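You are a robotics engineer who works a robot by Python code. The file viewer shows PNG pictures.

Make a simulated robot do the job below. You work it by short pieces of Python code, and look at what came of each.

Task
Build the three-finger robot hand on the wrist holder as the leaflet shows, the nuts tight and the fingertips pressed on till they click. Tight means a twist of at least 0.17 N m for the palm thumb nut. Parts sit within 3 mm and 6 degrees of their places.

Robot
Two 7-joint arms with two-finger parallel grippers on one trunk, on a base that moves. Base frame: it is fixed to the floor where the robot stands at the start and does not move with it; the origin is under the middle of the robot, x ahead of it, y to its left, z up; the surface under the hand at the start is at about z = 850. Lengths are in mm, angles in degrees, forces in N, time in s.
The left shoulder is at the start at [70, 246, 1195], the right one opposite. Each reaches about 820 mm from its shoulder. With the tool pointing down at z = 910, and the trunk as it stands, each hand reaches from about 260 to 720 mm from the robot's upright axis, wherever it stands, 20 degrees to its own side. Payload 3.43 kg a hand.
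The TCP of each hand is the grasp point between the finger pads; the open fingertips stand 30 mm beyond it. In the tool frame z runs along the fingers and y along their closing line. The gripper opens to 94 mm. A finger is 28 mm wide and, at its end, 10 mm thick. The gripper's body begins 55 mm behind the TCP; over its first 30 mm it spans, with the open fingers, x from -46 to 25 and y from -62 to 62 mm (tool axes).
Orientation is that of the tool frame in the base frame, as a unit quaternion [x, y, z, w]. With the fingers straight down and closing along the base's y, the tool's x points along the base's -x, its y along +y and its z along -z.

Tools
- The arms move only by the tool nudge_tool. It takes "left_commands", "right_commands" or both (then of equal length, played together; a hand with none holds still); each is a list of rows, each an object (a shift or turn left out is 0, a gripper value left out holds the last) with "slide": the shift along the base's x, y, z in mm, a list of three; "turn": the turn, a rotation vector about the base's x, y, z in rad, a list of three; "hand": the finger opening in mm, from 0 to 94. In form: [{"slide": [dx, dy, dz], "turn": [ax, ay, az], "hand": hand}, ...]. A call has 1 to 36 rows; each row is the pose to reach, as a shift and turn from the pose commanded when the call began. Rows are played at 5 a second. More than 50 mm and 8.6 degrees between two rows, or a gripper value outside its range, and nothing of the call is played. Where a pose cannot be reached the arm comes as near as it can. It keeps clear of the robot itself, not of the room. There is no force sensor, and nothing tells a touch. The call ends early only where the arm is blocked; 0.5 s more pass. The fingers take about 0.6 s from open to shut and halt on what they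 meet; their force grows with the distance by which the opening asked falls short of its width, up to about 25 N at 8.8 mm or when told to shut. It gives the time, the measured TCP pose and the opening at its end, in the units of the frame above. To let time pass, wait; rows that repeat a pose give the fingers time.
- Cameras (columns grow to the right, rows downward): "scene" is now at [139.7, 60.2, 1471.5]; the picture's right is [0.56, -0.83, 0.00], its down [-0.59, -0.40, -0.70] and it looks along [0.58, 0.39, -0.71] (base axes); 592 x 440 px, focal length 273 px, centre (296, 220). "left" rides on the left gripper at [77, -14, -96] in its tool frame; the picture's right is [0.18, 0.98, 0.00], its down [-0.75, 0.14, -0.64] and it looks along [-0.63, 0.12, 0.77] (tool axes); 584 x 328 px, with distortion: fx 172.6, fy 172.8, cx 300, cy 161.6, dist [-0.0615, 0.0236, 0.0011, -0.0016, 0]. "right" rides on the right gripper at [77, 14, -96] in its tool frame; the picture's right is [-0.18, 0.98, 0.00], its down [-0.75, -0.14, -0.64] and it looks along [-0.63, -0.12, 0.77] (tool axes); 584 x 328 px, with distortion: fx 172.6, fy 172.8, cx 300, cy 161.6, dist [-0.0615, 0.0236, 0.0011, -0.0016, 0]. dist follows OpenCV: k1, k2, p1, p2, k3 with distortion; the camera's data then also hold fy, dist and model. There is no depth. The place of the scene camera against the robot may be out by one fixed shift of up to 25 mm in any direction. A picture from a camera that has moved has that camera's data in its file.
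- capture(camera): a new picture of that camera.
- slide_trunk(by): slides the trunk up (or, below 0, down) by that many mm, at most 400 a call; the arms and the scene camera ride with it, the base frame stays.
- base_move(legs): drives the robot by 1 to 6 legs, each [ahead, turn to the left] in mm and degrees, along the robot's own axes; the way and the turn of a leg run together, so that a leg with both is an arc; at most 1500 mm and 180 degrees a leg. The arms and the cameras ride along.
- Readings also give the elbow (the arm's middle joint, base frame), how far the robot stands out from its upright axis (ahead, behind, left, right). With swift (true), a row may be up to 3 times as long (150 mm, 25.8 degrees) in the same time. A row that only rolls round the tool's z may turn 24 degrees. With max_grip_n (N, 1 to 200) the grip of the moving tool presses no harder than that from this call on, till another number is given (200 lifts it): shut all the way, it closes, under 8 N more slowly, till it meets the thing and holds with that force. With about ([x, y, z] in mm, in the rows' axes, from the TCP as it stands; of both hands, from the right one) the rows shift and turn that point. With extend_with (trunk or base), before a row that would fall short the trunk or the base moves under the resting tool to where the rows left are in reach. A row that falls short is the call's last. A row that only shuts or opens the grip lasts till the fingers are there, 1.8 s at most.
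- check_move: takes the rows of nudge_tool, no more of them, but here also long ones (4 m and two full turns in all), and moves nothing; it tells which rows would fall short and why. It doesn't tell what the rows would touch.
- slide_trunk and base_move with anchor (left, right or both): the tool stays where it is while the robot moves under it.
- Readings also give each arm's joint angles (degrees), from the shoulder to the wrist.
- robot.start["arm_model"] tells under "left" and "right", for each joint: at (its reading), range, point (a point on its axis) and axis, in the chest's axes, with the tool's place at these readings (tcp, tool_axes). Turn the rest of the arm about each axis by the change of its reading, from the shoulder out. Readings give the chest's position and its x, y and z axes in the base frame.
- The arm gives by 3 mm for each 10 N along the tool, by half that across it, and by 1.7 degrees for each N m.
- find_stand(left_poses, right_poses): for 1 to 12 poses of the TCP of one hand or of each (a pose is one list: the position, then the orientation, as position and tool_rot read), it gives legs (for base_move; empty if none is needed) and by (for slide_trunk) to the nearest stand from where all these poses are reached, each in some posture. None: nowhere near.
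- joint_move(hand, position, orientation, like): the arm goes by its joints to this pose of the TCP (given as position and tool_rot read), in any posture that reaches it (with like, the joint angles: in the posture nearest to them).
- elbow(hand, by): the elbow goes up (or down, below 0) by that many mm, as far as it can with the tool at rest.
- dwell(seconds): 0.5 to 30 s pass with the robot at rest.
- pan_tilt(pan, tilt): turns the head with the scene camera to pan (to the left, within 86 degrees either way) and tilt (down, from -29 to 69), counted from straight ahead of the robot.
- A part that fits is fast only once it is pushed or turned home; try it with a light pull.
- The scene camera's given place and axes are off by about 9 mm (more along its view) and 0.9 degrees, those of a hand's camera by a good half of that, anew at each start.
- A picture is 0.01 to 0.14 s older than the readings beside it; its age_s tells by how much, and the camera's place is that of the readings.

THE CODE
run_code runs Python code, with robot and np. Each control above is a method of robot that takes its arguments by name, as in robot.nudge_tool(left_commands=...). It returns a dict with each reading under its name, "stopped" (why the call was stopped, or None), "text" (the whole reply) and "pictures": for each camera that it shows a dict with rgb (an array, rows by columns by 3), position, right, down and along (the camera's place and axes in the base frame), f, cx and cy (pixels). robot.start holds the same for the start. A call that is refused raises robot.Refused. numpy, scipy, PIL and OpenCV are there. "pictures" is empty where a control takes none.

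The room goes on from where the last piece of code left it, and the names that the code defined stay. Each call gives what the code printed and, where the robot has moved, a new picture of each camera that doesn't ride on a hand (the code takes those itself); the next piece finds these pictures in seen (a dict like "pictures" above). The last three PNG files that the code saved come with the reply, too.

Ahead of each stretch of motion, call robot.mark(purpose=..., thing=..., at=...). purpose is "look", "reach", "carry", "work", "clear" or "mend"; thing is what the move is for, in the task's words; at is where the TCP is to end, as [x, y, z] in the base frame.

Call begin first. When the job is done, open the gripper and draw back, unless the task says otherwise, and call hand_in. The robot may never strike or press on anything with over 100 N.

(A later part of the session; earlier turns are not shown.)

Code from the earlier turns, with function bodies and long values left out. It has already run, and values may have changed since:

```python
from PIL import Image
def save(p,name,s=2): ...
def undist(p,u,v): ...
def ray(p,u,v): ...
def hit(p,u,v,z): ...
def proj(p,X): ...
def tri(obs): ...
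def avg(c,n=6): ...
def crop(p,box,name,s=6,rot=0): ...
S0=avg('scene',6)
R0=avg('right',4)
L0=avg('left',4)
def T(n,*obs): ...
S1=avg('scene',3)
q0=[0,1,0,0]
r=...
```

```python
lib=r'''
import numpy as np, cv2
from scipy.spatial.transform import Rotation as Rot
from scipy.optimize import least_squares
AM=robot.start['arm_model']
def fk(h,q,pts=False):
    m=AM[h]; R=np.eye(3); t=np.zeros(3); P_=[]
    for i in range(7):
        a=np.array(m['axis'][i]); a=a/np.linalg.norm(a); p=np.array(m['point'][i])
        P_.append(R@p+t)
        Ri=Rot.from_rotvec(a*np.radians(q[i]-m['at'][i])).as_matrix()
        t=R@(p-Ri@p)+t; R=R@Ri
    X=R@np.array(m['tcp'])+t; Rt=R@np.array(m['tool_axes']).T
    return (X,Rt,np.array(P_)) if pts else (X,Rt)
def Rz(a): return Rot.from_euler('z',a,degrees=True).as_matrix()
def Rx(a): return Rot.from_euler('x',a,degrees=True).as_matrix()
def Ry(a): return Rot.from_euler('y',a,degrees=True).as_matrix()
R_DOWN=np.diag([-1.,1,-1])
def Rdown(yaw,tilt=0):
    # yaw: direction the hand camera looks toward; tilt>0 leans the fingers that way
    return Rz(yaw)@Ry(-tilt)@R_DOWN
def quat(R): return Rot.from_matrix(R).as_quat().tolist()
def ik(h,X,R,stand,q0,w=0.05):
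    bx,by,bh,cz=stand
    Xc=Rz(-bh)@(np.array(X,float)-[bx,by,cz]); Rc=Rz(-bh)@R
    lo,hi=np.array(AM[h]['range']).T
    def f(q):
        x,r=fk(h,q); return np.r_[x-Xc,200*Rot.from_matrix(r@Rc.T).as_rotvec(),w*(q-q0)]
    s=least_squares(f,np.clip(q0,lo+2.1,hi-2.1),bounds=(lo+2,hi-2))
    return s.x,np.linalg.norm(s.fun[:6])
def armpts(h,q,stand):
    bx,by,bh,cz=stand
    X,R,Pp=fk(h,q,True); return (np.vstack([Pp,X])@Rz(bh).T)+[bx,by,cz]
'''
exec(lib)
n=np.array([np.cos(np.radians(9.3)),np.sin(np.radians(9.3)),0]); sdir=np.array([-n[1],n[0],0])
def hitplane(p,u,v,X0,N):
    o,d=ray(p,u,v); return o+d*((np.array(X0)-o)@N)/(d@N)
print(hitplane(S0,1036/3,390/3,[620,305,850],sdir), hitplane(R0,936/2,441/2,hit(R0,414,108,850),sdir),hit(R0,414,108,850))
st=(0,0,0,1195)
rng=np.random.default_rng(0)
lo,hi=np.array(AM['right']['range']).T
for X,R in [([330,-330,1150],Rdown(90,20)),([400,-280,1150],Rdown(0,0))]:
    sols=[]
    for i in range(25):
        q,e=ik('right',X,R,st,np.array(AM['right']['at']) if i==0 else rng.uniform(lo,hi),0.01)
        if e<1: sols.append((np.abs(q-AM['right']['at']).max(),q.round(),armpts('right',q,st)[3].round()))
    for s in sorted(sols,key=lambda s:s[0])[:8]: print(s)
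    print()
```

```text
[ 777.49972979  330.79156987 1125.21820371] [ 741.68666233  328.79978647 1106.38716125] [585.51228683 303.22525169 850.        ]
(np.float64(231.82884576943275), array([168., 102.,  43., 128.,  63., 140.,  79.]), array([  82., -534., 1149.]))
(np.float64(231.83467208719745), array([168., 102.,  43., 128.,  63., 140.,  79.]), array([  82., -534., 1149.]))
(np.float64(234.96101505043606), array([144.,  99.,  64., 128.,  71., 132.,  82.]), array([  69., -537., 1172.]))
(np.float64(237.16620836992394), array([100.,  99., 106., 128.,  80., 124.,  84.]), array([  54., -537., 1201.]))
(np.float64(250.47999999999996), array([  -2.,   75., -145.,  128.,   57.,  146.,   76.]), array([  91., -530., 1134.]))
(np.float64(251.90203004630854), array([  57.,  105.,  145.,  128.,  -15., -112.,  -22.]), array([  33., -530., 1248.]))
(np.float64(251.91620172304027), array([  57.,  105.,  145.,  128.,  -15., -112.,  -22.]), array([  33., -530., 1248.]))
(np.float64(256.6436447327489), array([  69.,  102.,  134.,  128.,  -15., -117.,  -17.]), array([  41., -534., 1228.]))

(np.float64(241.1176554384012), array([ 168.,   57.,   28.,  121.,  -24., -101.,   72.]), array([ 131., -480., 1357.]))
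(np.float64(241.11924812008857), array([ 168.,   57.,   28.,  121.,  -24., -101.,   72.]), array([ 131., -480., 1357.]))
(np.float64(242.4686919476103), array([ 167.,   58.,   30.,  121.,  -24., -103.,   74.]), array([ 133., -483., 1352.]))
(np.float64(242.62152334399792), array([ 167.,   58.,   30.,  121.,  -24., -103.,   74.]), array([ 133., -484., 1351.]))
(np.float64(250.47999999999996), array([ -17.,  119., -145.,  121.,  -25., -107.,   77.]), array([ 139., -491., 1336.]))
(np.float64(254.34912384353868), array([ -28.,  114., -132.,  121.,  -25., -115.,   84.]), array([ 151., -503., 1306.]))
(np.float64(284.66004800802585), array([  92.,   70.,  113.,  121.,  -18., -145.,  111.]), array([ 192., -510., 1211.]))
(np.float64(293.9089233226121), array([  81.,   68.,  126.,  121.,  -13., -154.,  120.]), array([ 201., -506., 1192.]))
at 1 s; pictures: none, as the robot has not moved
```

```python
def sols(h,X,R,st,n=30,qc=None,seed=0):
    rng=np.random.default_rng(seed); lo,hi=np.array(AM[h]['range']).T
    qc=np.array(AM[h]['at']) if qc is None else np.array(qc)
    out=[]
    for i in range(n):
        q,e=ik(h,X,R,st,qc if i==0 else rng.uniform(lo,hi),0.01)
        if e<1: out.append((round(np.linalg.norm(q-qc)),q.round().tolist(),armpts(h,q,st)[3].round().tolist()))
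    return sorted(out)
for s in sols('right',[360,-280,1150],Rdown(90,45),st,40): print(s)
print(hit(L0,521/2,234/2,850),hit(L0,832/2,244/2,850),hit(L0,682/2,188/2,860),hit(R0,1025/2,108/2,860))
```

```text
(268, [98.0, 98.0, 98.0, 124.0, 108.0, 98.0, 90.0], [60.0, -537.0, 1198.0])
(268, [99.0, 98.0, 98.0, 124.0, 108.0, 98.0, 90.0], [60.0, -537.0, 1198.0])
(269, [86.0, 98.0, 110.0, 124.0, 110.0, 97.0, 89.0], [57.0, -537.0, 1206.0])
(276, [147.0, 100.0, 53.0, 124.0, 100.0, 104.0, 91.0], [71.0, -536.0, 1164.0])
(284, [168.0, 104.0, 35.0, 124.0, 93.0, 110.0, 92.0], [82.0, -531.0, 1136.0])
(284, [168.0, 104.0, 35.0, 124.0, 93.0, 110.0, 92.0], [82.0, -531.0, 1136.0])
(288, [46.0, 104.0, 145.0, 124.0, -7.0, -90.0, -42.0], [47.0, -531.0, 1250.0])
(288, [46.0, 104.0, 145.0, 124.0, -7.0, -90.0, -42.0], [47.0, -531.0, 1250.0])
(288, [46.0, 104.0, 145.0, 124.0, -7.0, -90.0, -42.0], [47.0, -531.0, 1250.0])
(288, [66.0, 100.0, 128.0, 124.0, -10.0, -94.0, -36.0], [53.0, -536.0, 1222.0])
(288, [75.0, 99.0, 120.0, 124.0, -11.0, -96.0, -34.0], [55.0, -536.0, 1215.0])
(289, [87.0, 98.0, 108.0, 124.0, -12.0, -97.0, -32.0], [58.0, -537.0, 1205.0])
(289, [93.0, 98.0, 103.0, 124.0, -12.0, -98.0, -31.0], [59.0, -537.0, 1201.0])
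(295, [168.0, -7.0, -35.0, 124.0, 80.0, -104.0, -113.0], [154.0, -228.0, 1473.0])
(295, [168.0, -7.0, -35.0, 124.0, 80.0, -104.0, -113.0], [154.0, -228.0, 1473.0])
(295, [168.0, -7.0, -35.0, 124.0, 80.0, -104.0, -113.0], [154.0, -228.0, 1473.0])
(295, [168.0, -7.0, -35.0, 124.0, 80.0, -104.0, -113.0], [154.0, -228.0, 1473.0])
(295, [168.0, -7.0, -35.0, 124.0, 80.0, -104.0, -113.0], [154.0, -228.0, 1473.0])
(296, [123.0, 98.0, 75.0, 124.0, -13.0, -101.0, -27.0], [64.0, -537.0, 1182.0])
(321, [166.0, 104.0, 36.0, 124.0, -15.0, -110.0, -17.0], [81.0, -532.0, 1139.0])
(322, [168.0, 104.0, 35.0, 124.0, -15.0, -110.0, -16.0], [82.0, -531.0, 1136.0])
(380, [-12.0, 76.0, -145.0, 124.0, 93.0, 110.0, 92.0], [82.0, -531.0, 1137.0])
(392, [-64.0, 82.0, -98.0, 124.0, -13.0, -100.0, -28.0], [63.0, -537.0, 1187.0])
(400, [-33.0, 80.0, -127.0, 124.0, -14.0, -104.0, -23.0], [71.0, -536.0, 1164.0])
(409, [-12.0, 76.0, -145.0, 124.0, -15.0, -110.0, -16.0], [82.0, -531.0, 1137.0])
[587.98973154 294.6623782  850.        ] [522.37549115 708.41866694 850.        ] [489.0231447  479.28727759 860.        ] [487.58929208 485.05317792 860.        ]
at 1 s; pictures: none, as the robot has not moved
```

```python
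robot.mark(purpose='look',thing='wrist holder and room for the trunk',at=[360,-280,1150])
r=robot.joint_move(hand='right',position=[360,-280,1150],orientation=quat(Rdown(90,45)),like=[98,98,98,124,108,98,90])
print(r['text'])
R1=avg('right',3); crop(R1,(0,0,584,328),'a.png',3,180)
```

```text
time_s: 5.8
left_position: [449.7, 374.7, 1173.0]
left_tool_rot: [-0.001, 1.0, 0.0, 0.0]
left_finger_gap: 94.0
left_joint angles: [163.8, -9.0, -27.8, 103.3, 39.1, -79.2, -9.3]
left_elbow: [174.3, 215.6, 1467.4]
right_position: [360.7, -279.3, 1150.5]
right_tool_rot: [-0.652, 0.653, 0.272, 0.272]
right_finger_gap: 94.2
right_joint angles: [100.8, 97.8, 95.5, 124.2, 107.6, 98.2, 89.6]
right_elbow: [60.9, -533.8, 1197.8]
trunk travel left (down, up): [-775.0, 65.0]
robot x, y, heading: [1.1, -1.1, 0.1]
stands out: [498.0, 272.0, 437.0, 602.0]
chest position: [-0.1, -0.1, 1197.3]
chest axes: [[1.0, 0.0, 0.0], [0.0, 1.0, 0.0002], [0.0, -0.0002, 1.0]]
head pan, tilt: [-0.1, 68.7]
at 6 s; pictures: scene, a.png
```

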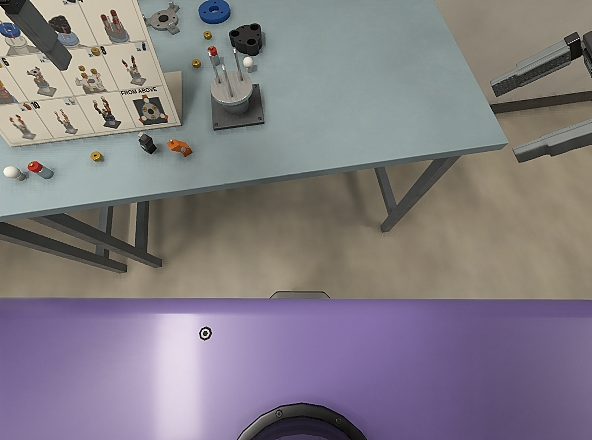

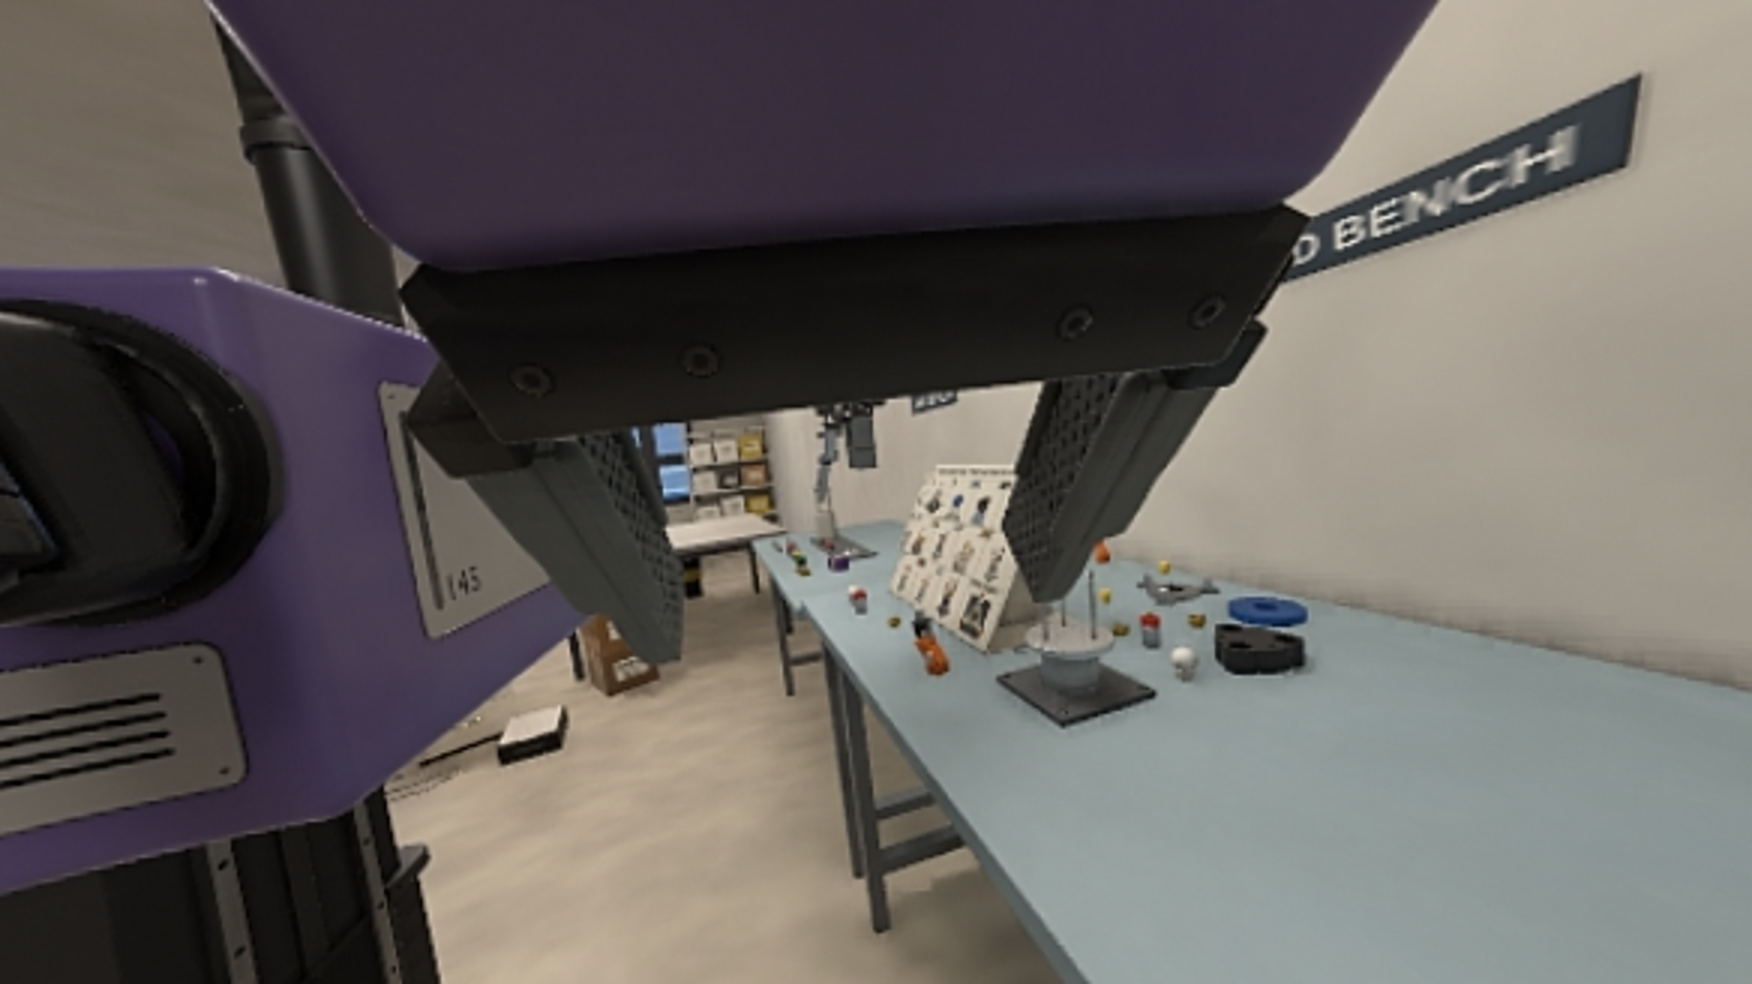

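```python
def un(U,V,s=3,box=(0,0,584,328)): return box[2]-U/s-0.5, box[3]-V/s-0.5
print({k:v for k,v in R1.items() if k!='rgb'})
for nm,(U,V) in dict(chestcorner=(350,805),chesttop=(215,268),chestbottom_side=(0,890)).items():
    print(nm,[hitplane(R1,*un(U,V),[0,y,0],np.array([0,1.,0])).round() for y in (-170,-150,-130)])
for nm,(U,V) in dict(rail1=(235,940),rail2=(385,940),bracket=(425,855),edge=(438,980)).items():
    print(nm,[hitplane(R1,*un(U,V),[0,y,0],np.array([0,1.,0])).round() for y in (-90,-60,0,60,90)])
for nm,(U,V,z) in dict(y1=(1164,567,865),y2=(1105,596,865),o=(1102,552,865),ring=(1267,607,862),palm=(1260,640,875),h=(1064,720,856),h1=(997,678,856),h3=(1156,691,856),lf=(988,651,850),tab=(1085,980,850),tabc=(800,599,850)).items():
    print(nm,hit(R1,*un(U,V),z).round())
crop(R1,(130,75,300,190),'a.png',10,180)
```

```text
{'position': array([ 345.4, -403.5, 1163.2]), 'right': array([-0.9827,  0.132 ,  0.1302]), 'down': array([0.1407, 0.0742, 0.9872]), 'along': array([ 0.1206,  0.9885, -0.0916]), 'f': 172.6, 'cx': 300.0, 'cy': 161.6, 'fy': 172.8, 'dist': array([-0.0615,  0.0236,  0.0011, -0.0016,  0.    ]), 'model': 'radial', 'age_s': 0.123}
chestcorner [array([ 136., -170., 1039.]), array([ 119., -150., 1028.]), array([ 101., -130., 1017.])]
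chesttop [array([ 136., -170., 1266.]), array([ 118., -150., 1275.]), array([ 100., -130., 1284.])]
chestbottom_side [array([  28., -170., 1038.]), array([ 1.000e+00, -1.500e+02,  1.028e+03]), array([ -26., -130., 1017.])]
rail1 [array([ -2., -90., 933.]), array([-36., -60., 910.]), array([-102.,    0.,  866.]), array([-169.,   60.,  822.]), array([-202.,   90.,  800.])]
rail2 [array([ 67., -90., 909.]), array([ 40., -60., 884.]), array([-13.,   0., 836.]), array([-66.,  60., 787.]), array([-93.,  90., 762.])]
bracket [array([ 98., -90., 956.]), array([ 74., -60., 936.]), array([ 27.,   0., 897.]), array([-21.,  60., 857.]), array([-44.,  90., 837.])]
edge [array([ 90., -90., 875.]), array([ 66., -60., 847.]), array([ 17.,   0., 792.]), array([-32.,  60., 737.]), array([-57.,  90., 709.])]
y1 [1033.  468.  865.]
y2 [847. 378. 865.]
o [1019.  644.  865.]
ring [1002.  223.  862.]
palm [877. 115. 875.]
h [596.  75. 856.]
h1 [572. 193. 856.]
h3 [715.  90. 856.]
lf [599. 289. 850.]
tab [ 471. -163.  850.]
tabc [342. 731. 850.]
at 6 s; pictures: a.png
```

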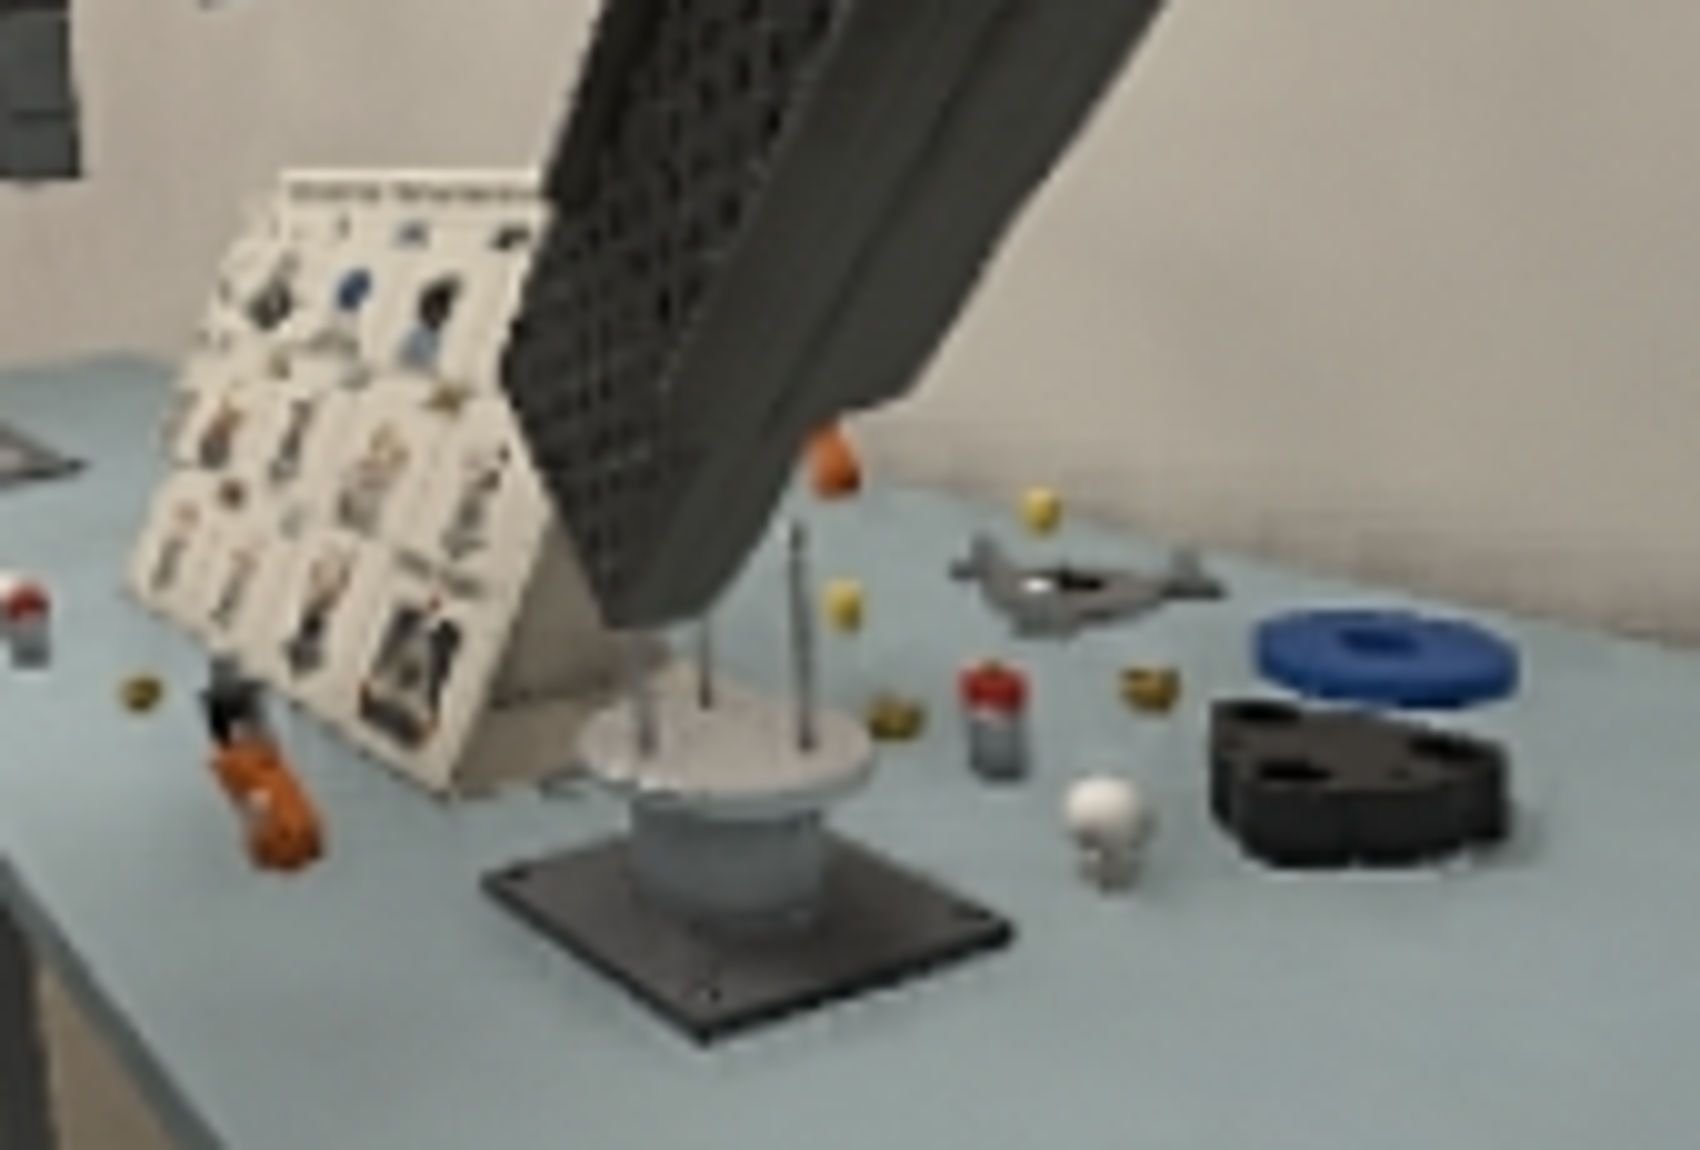

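```python
robot.mark(purpose='reach',thing='stand in reach of the holder and the far parts',at=[905,431,1235])
r=robot.slide_trunk(by=62)
r=robot.pan_tilt(pan=-28,tilt=50)
r=robot.base_move(legs=[[0,55],[284,0]]); print(r['text'])
S2=avg('scene',8); print({k:v for k,v in S2.items() if k!='rgb'})
c=proj(S2,[[620,305,850],[552,735,850],[777,331,1125],[710,760,1125]]); print(c)
H_=cv2.getPerspectiveTransform(np.float32(c[[1,0,2,3]]),np.float32([[60,1060],[1460,1060],[1460,60],[60,60]]))
Image.fromarray(cv2.warpPerspective(S2['rgb'],H_,(1520,1120),flags=cv2.INTER_CUBIC)).save('a.png')
R2=avg('right',3); crop(R2,(0,0,584,328),'b.png',3,180)
```

```text
time_s: 13.4
left_position: [98.9, 818.4, 1233.1]
left_tool_rot: [-0.469, 0.883, -0.001, -0.001]
left_finger_gap: 94.0
left_joint angles: [164.0, -8.9, -27.8, 103.1, 39.0, -79.6, -9.1]
left_elbow: [77.3, 496.2, 1524.7]
right_position: [591.7, 375.1, 1211.5]
right_tool_rot: [0.883, -0.27, -0.368, -0.113]
right_finger_gap: 94.2
right_joint angles: [101.3, 97.7, 95.4, 124.1, 107.6, 98.6, 89.5]
right_elbow: [635.9, -18.4, 1260.0]
trunk travel left (down, up): [-836.0, 4.0]
robot x, y, heading: [159.8, 234.4, 55.6]
stands out: [499.0, 272.0, 438.0, 601.0]
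chest position: [157.8, 233.2, 1255.5]
chest axes: [[0.5597, 0.8287, -0.0016], [-0.8287, 0.5597, 0.0001], [0.001, 0.0013, 1.0]]
head pan, tilt: [-28.0, 50.1]
{'position': array([ 275.2,  322.7, 1523.8]), 'right': array([ 4.689e-01, -8.832e-01,  7.000e-04]), 'down': array([-0.6781, -0.3605, -0.6405]), 'along': array([ 0.5659,  0.2999, -0.768 ]), 'f': 273.3, 'cx': 296.0, 'cy': 220.0, 'age_s': 0.126}
[[364.33063279 298.8806619 ]
 [215.55400665 252.62624278]
 [400.98113704 179.50255292]
 [222.9744475  141.20504066]]
at 13 s; pictures: scene, a.png, b.png
```

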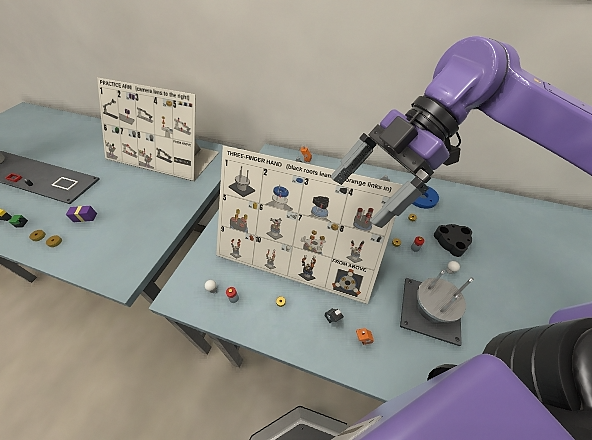

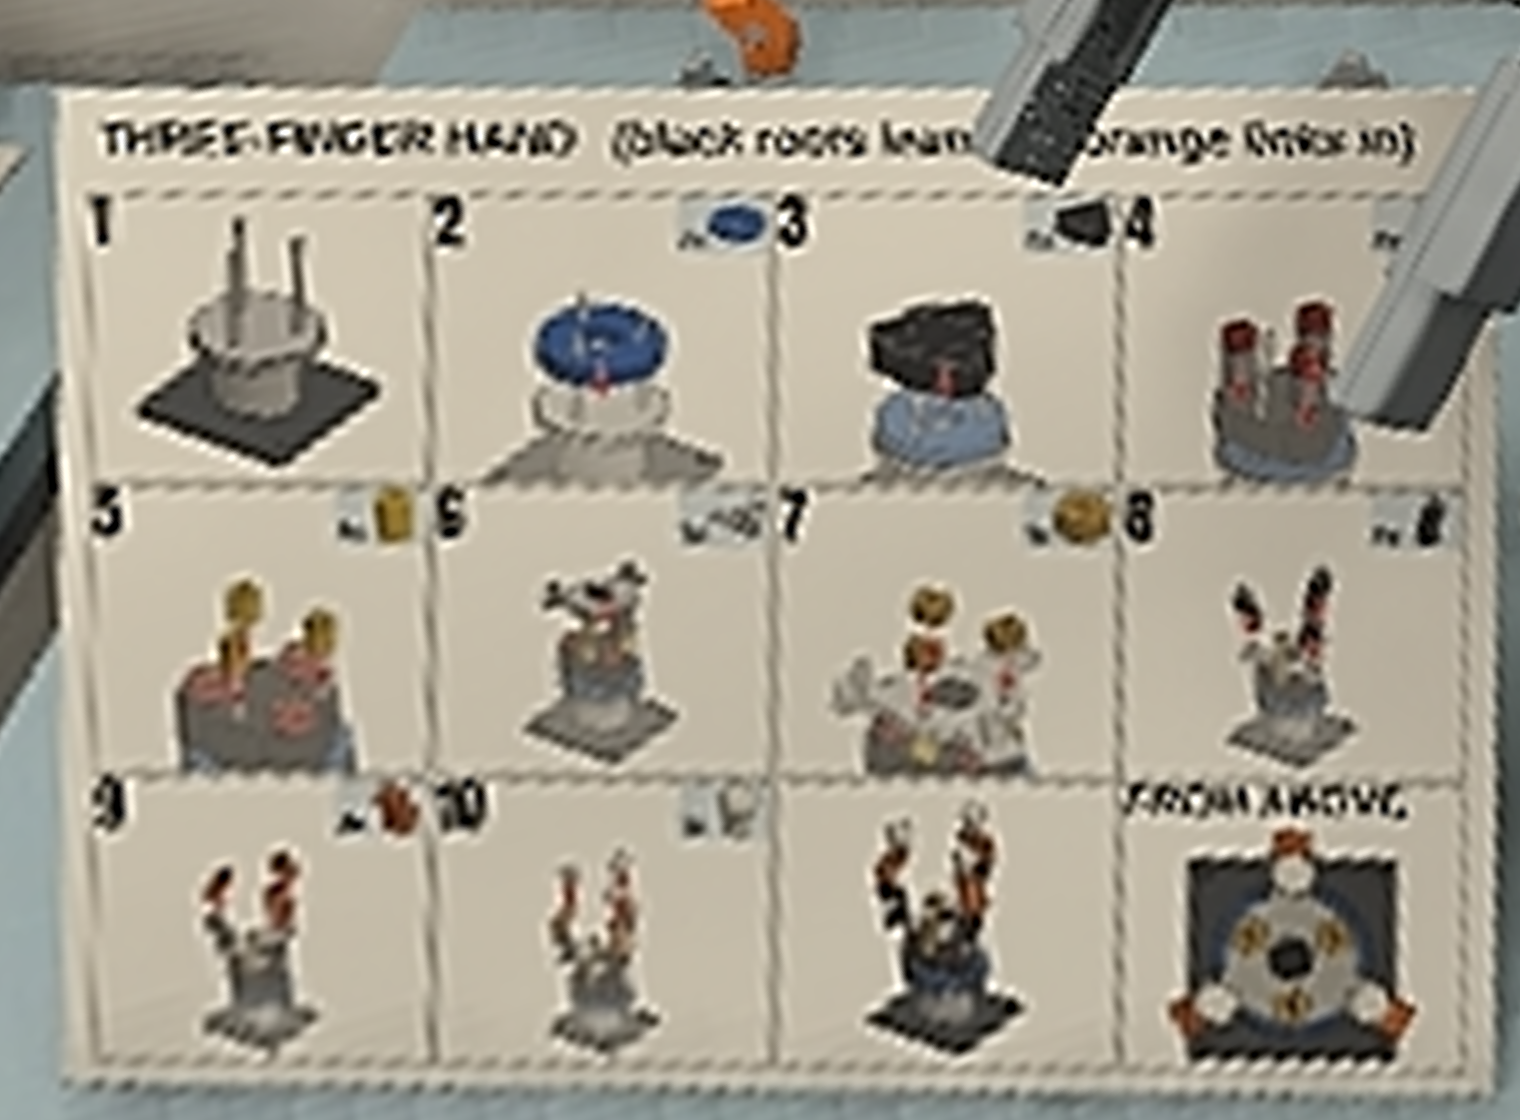

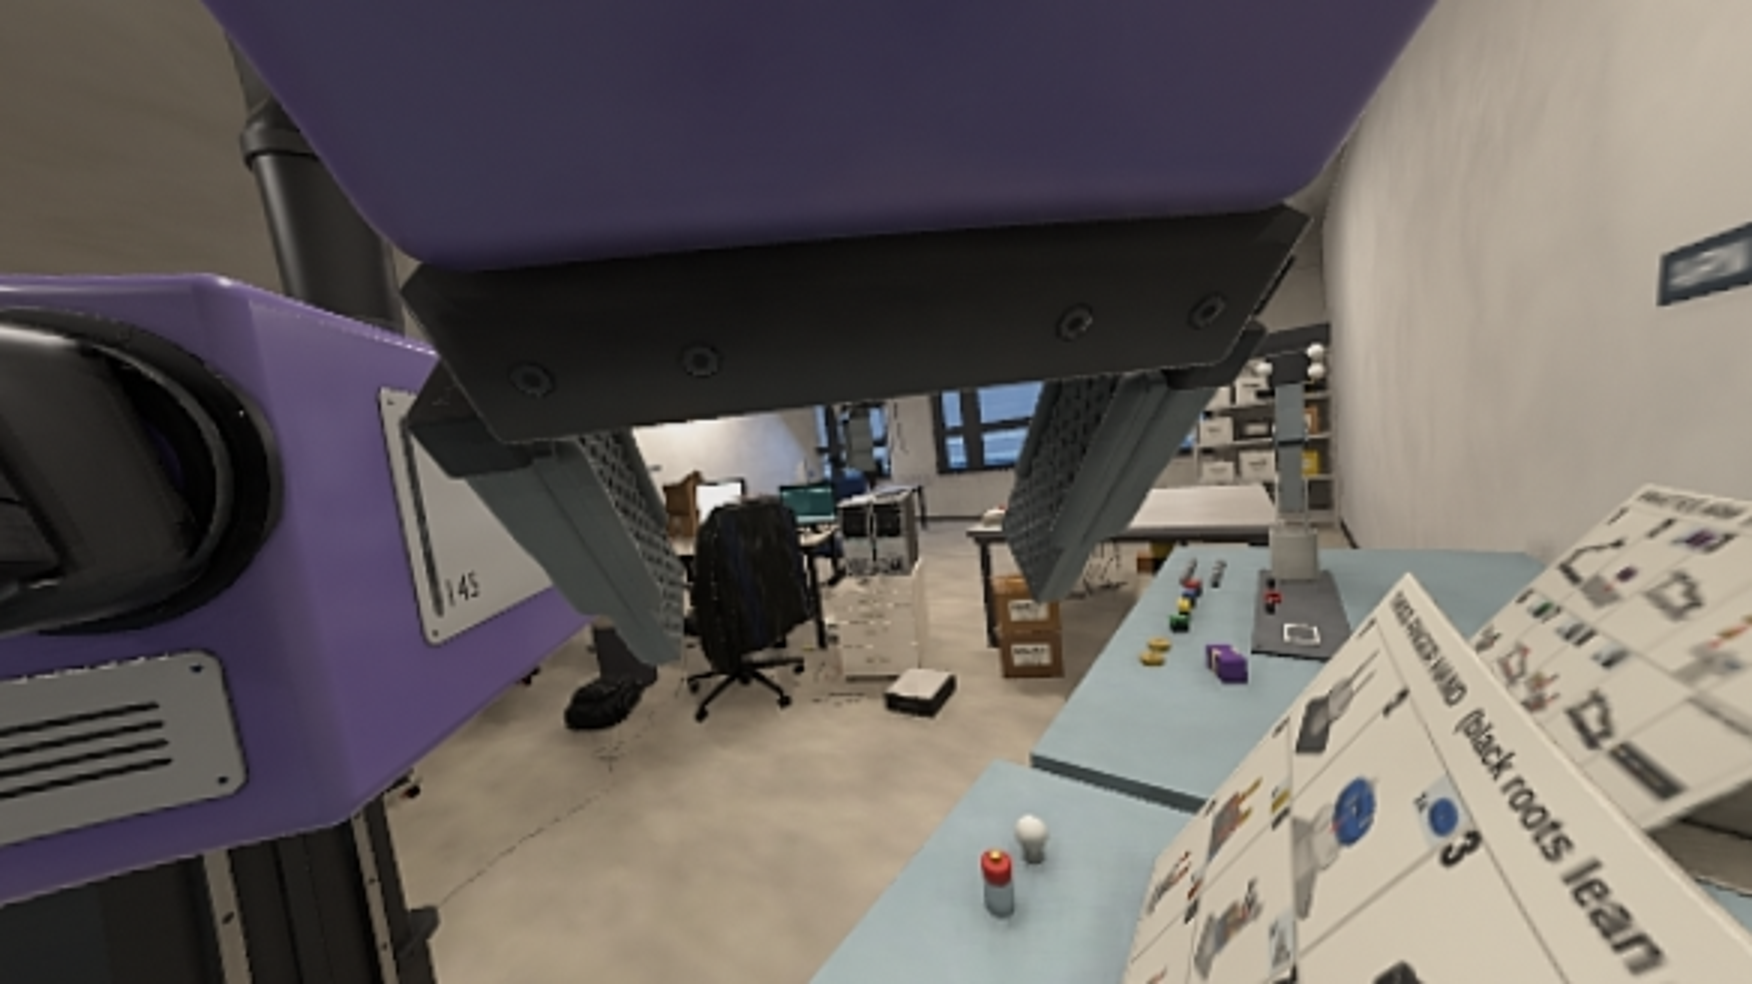

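```python
r=robot.base_move(legs=[[203,-80.6]]); print(r['text'])
r=robot.pan_tilt(pan=22,tilt=55)
S3=avg('scene',6); print({k:v for k,v in S3.items() if k!='rgb'})
L3=avg('left',6); R3=avg('right',4)
save(S3,'a.png',3); crop(L3,(0,0,584,328),'b.png',3,180); crop(R3,(0,0,584,328),'c.png',3,180)
```

```text
time_s: 17.8
left_position: [905.9, 430.9, 1232.5]
left_tool_rot: [0.219, 0.976, 0.001, 0.0]
left_finger_gap: 94.0
left_joint angles: [164.0, -8.8, -27.8, 103.2, 38.9, -79.6, -9.1]
left_elbow: [590.3, 402.5, 1524.3]
right_position: [545.0, -125.3, 1211.2]
right_tool_rot: [-0.496, 0.779, 0.206, 0.324]
right_finger_gap: 94.2
right_joint angles: [101.4, 97.7, 95.3, 124.1, 107.6, 98.5, 89.6]
right_elbow: [163.2, -229.8, 1258.7]
trunk travel left (down, up): [-836.0, 4.0]
robot x, y, heading: [333.9, 283.6, -25.2]
stands out: [497.0, 272.0, 438.0, 602.0]
chest position: [337.4, 281.7, 1257.3]
chest axes: [[0.9051, -0.4253, -0.0003], [0.4253, 0.9051, 0.0003], [0.0001, -0.0004, 1.0]]
head pan, tilt: [-28.0, 50.1]
{'position': array([ 476.7,  256. , 1515.8]), 'right': array([-5.590e-02, -9.984e-01, -1.000e-04]), 'down': array([-0.8173,  0.0459, -0.5743]), 'along': array([ 0.5734, -0.032 , -0.8186]), 'f': 273.3, 'cx': 296.0, 'cy': 220.0, 'age_s': 0.12}
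at 19 s; pictures: scene, a.png, b.png, c.png
```

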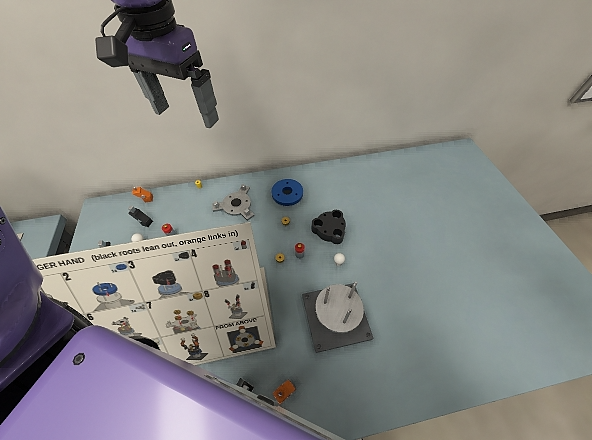

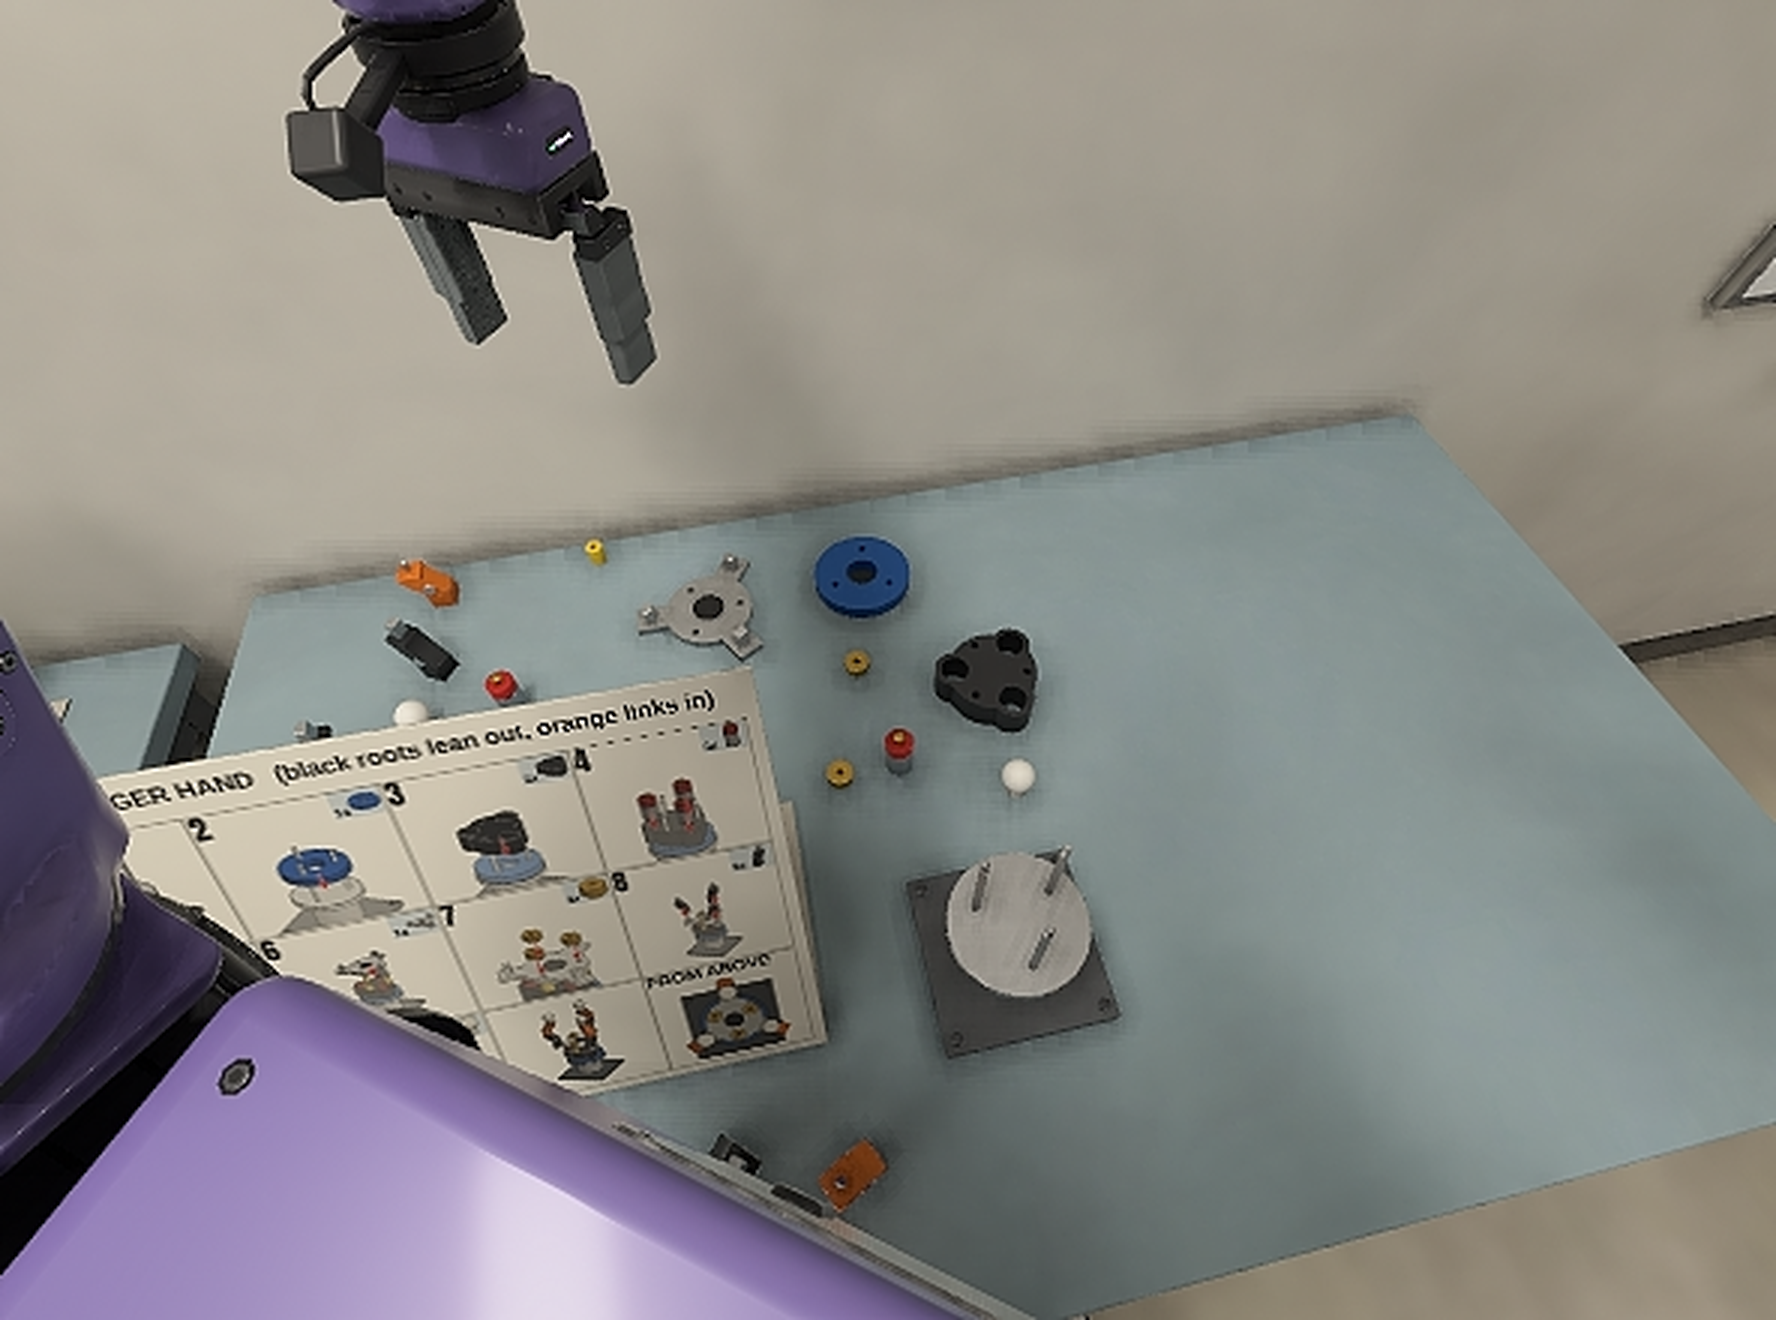

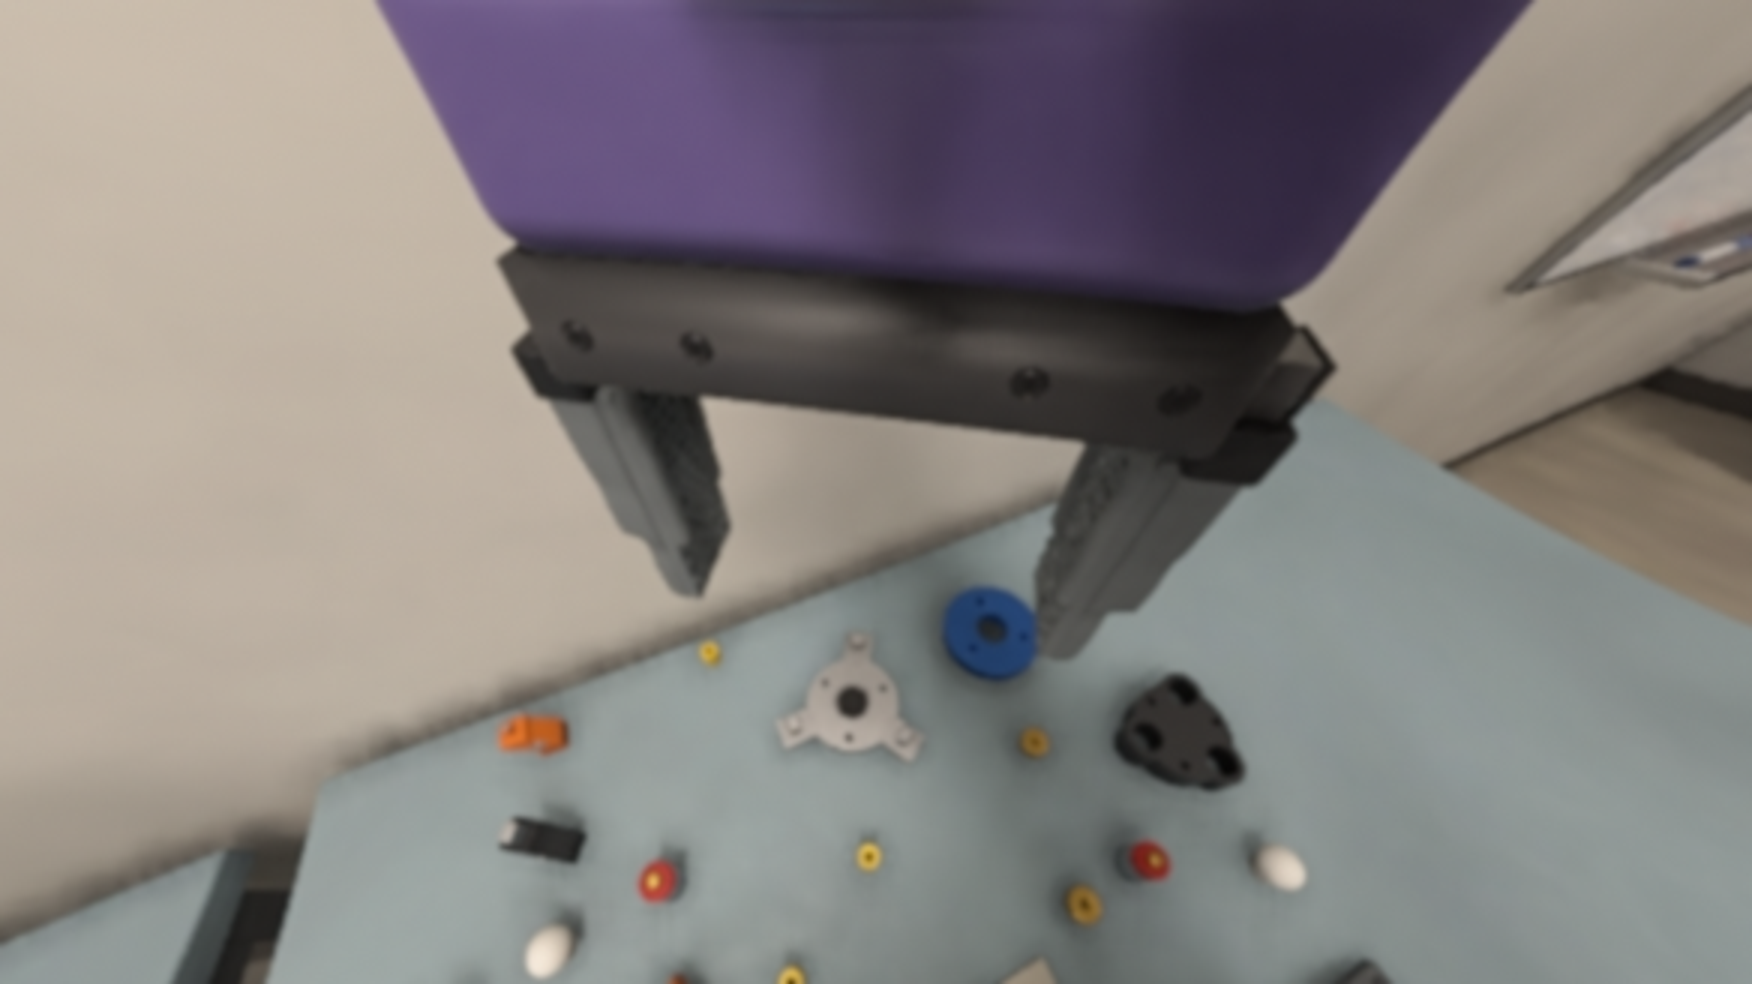

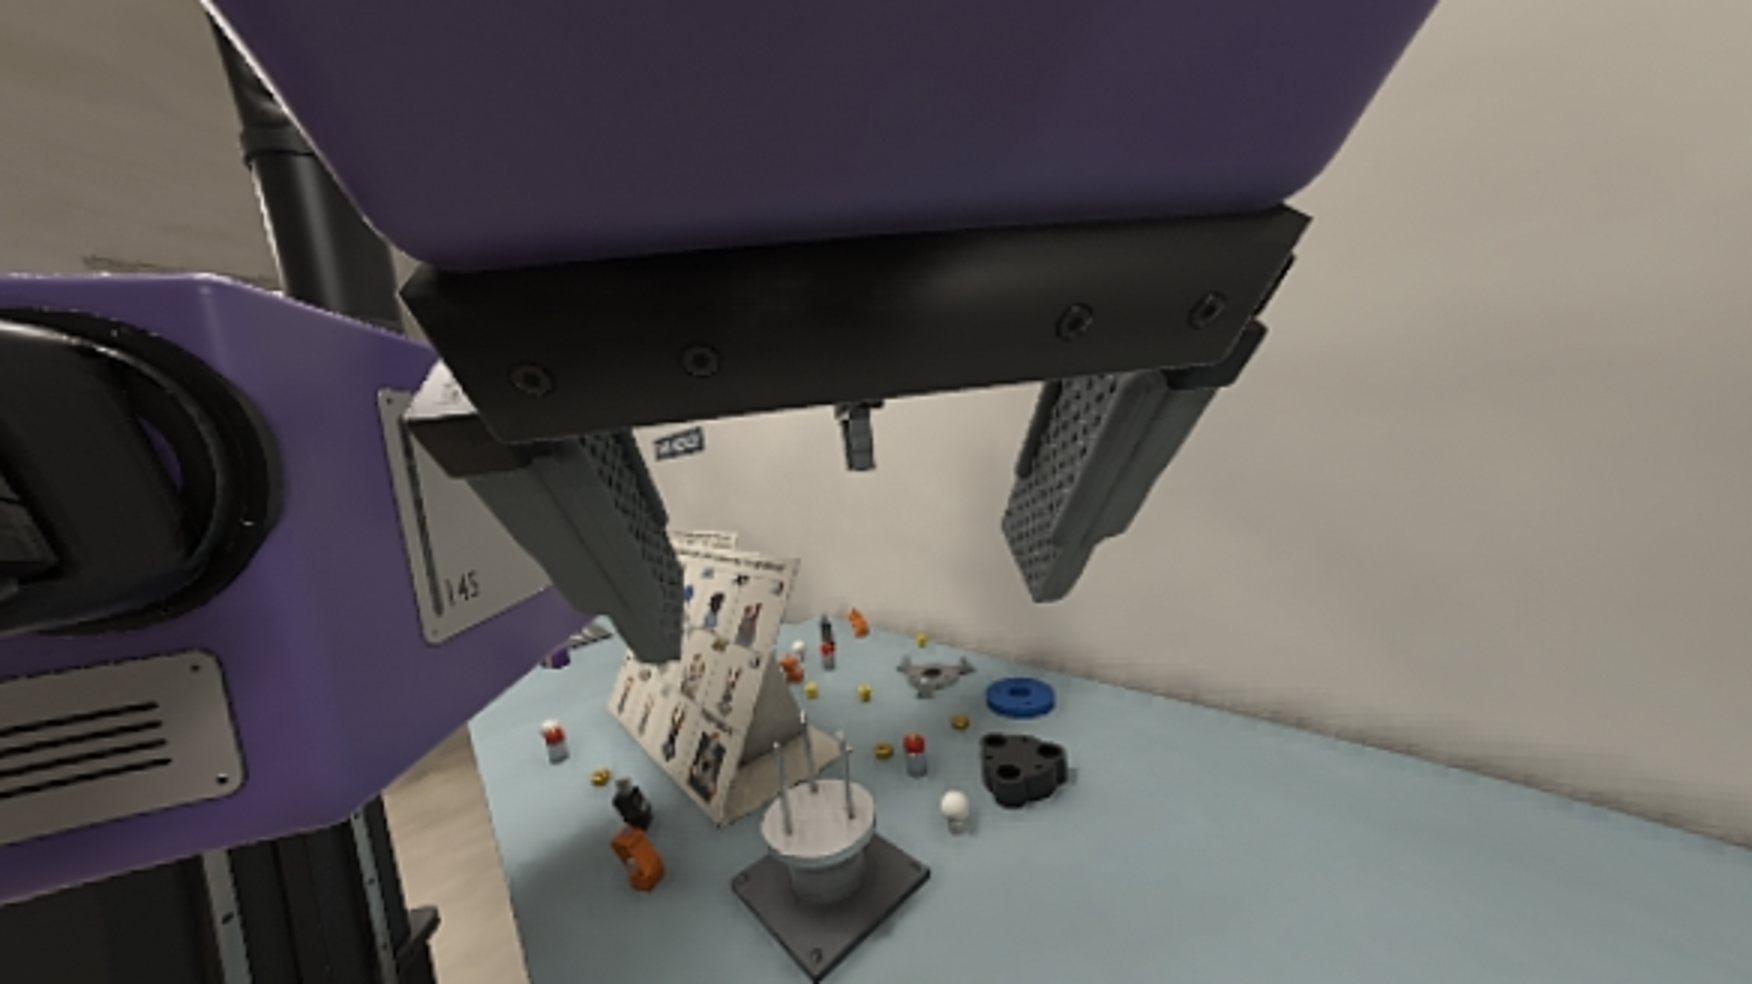

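```python
from PIL import ImageDraw
import pickle
def zoom(p,box,s=8,grid=10,marks=None,gain=1.0,gamma=1.0,lines=None):
    a=p['rgb'].astype(float)/255; a=np.clip(a*gain,0,1)**gamma
    x0,y0,x1,y1=[int(round(b)) for b in box]
    im=Image.fromarray((a*255).astype(np.uint8)).crop((x0,y0,x1,y1)); im=im.resize((im.width*s,im.height*s),Image.BICUBIC)
    d=ImageDraw.Draw(im)
    f=lambda u,v:((u-x0+0.5)*s,(v-y0+0.5)*s)
    if grid:
        for u in range(-(-x0//grid)*grid,x1,grid):
            X=f(u,0)[0]; d.line([X,0,X,8],fill=(255,0,0)); d.text((X+2,8),str(u),fill=(255,0,0))
            for v in range(-(-y0//grid)*grid,y1,grid):
                Y=f(0,v)[1]; d.ellipse([X-1,Y-1,X+1,Y+1],fill=(255,0,0))
        for v in range(-(-y0//grid)*grid,y1,grid):
            Y=f(0,v)[1]; d.line([0,Y,8,Y],fill=(255,0,0)); d.text((10,Y-5),str(v),fill=(255,0,0))
    if marks is not None:
        for u,v in marks:
            X,Y=f(u,v); d.line([X-4,Y,X+4,Y],fill=(0,255,0)); d.line([X,Y-4,X,Y+4],fill=(0,255,0))
    if lines is not None:
        for i,l in enumerate(lines):
            d.line([f(u,v) for u,v in l],fill=(0,255,0))
    return im
zoom(S3,(120,170,380,360),7,gamma=0.8).save('a.png')
zoom(L3,(130,0,430,150),6,gamma=0.8).save('b.png')
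zoom(R3,(215,0,415,150),9,gamma=0.8).save('c.png')
```

```text
at 19 s; pictures: a.png, b.png, c.png
```

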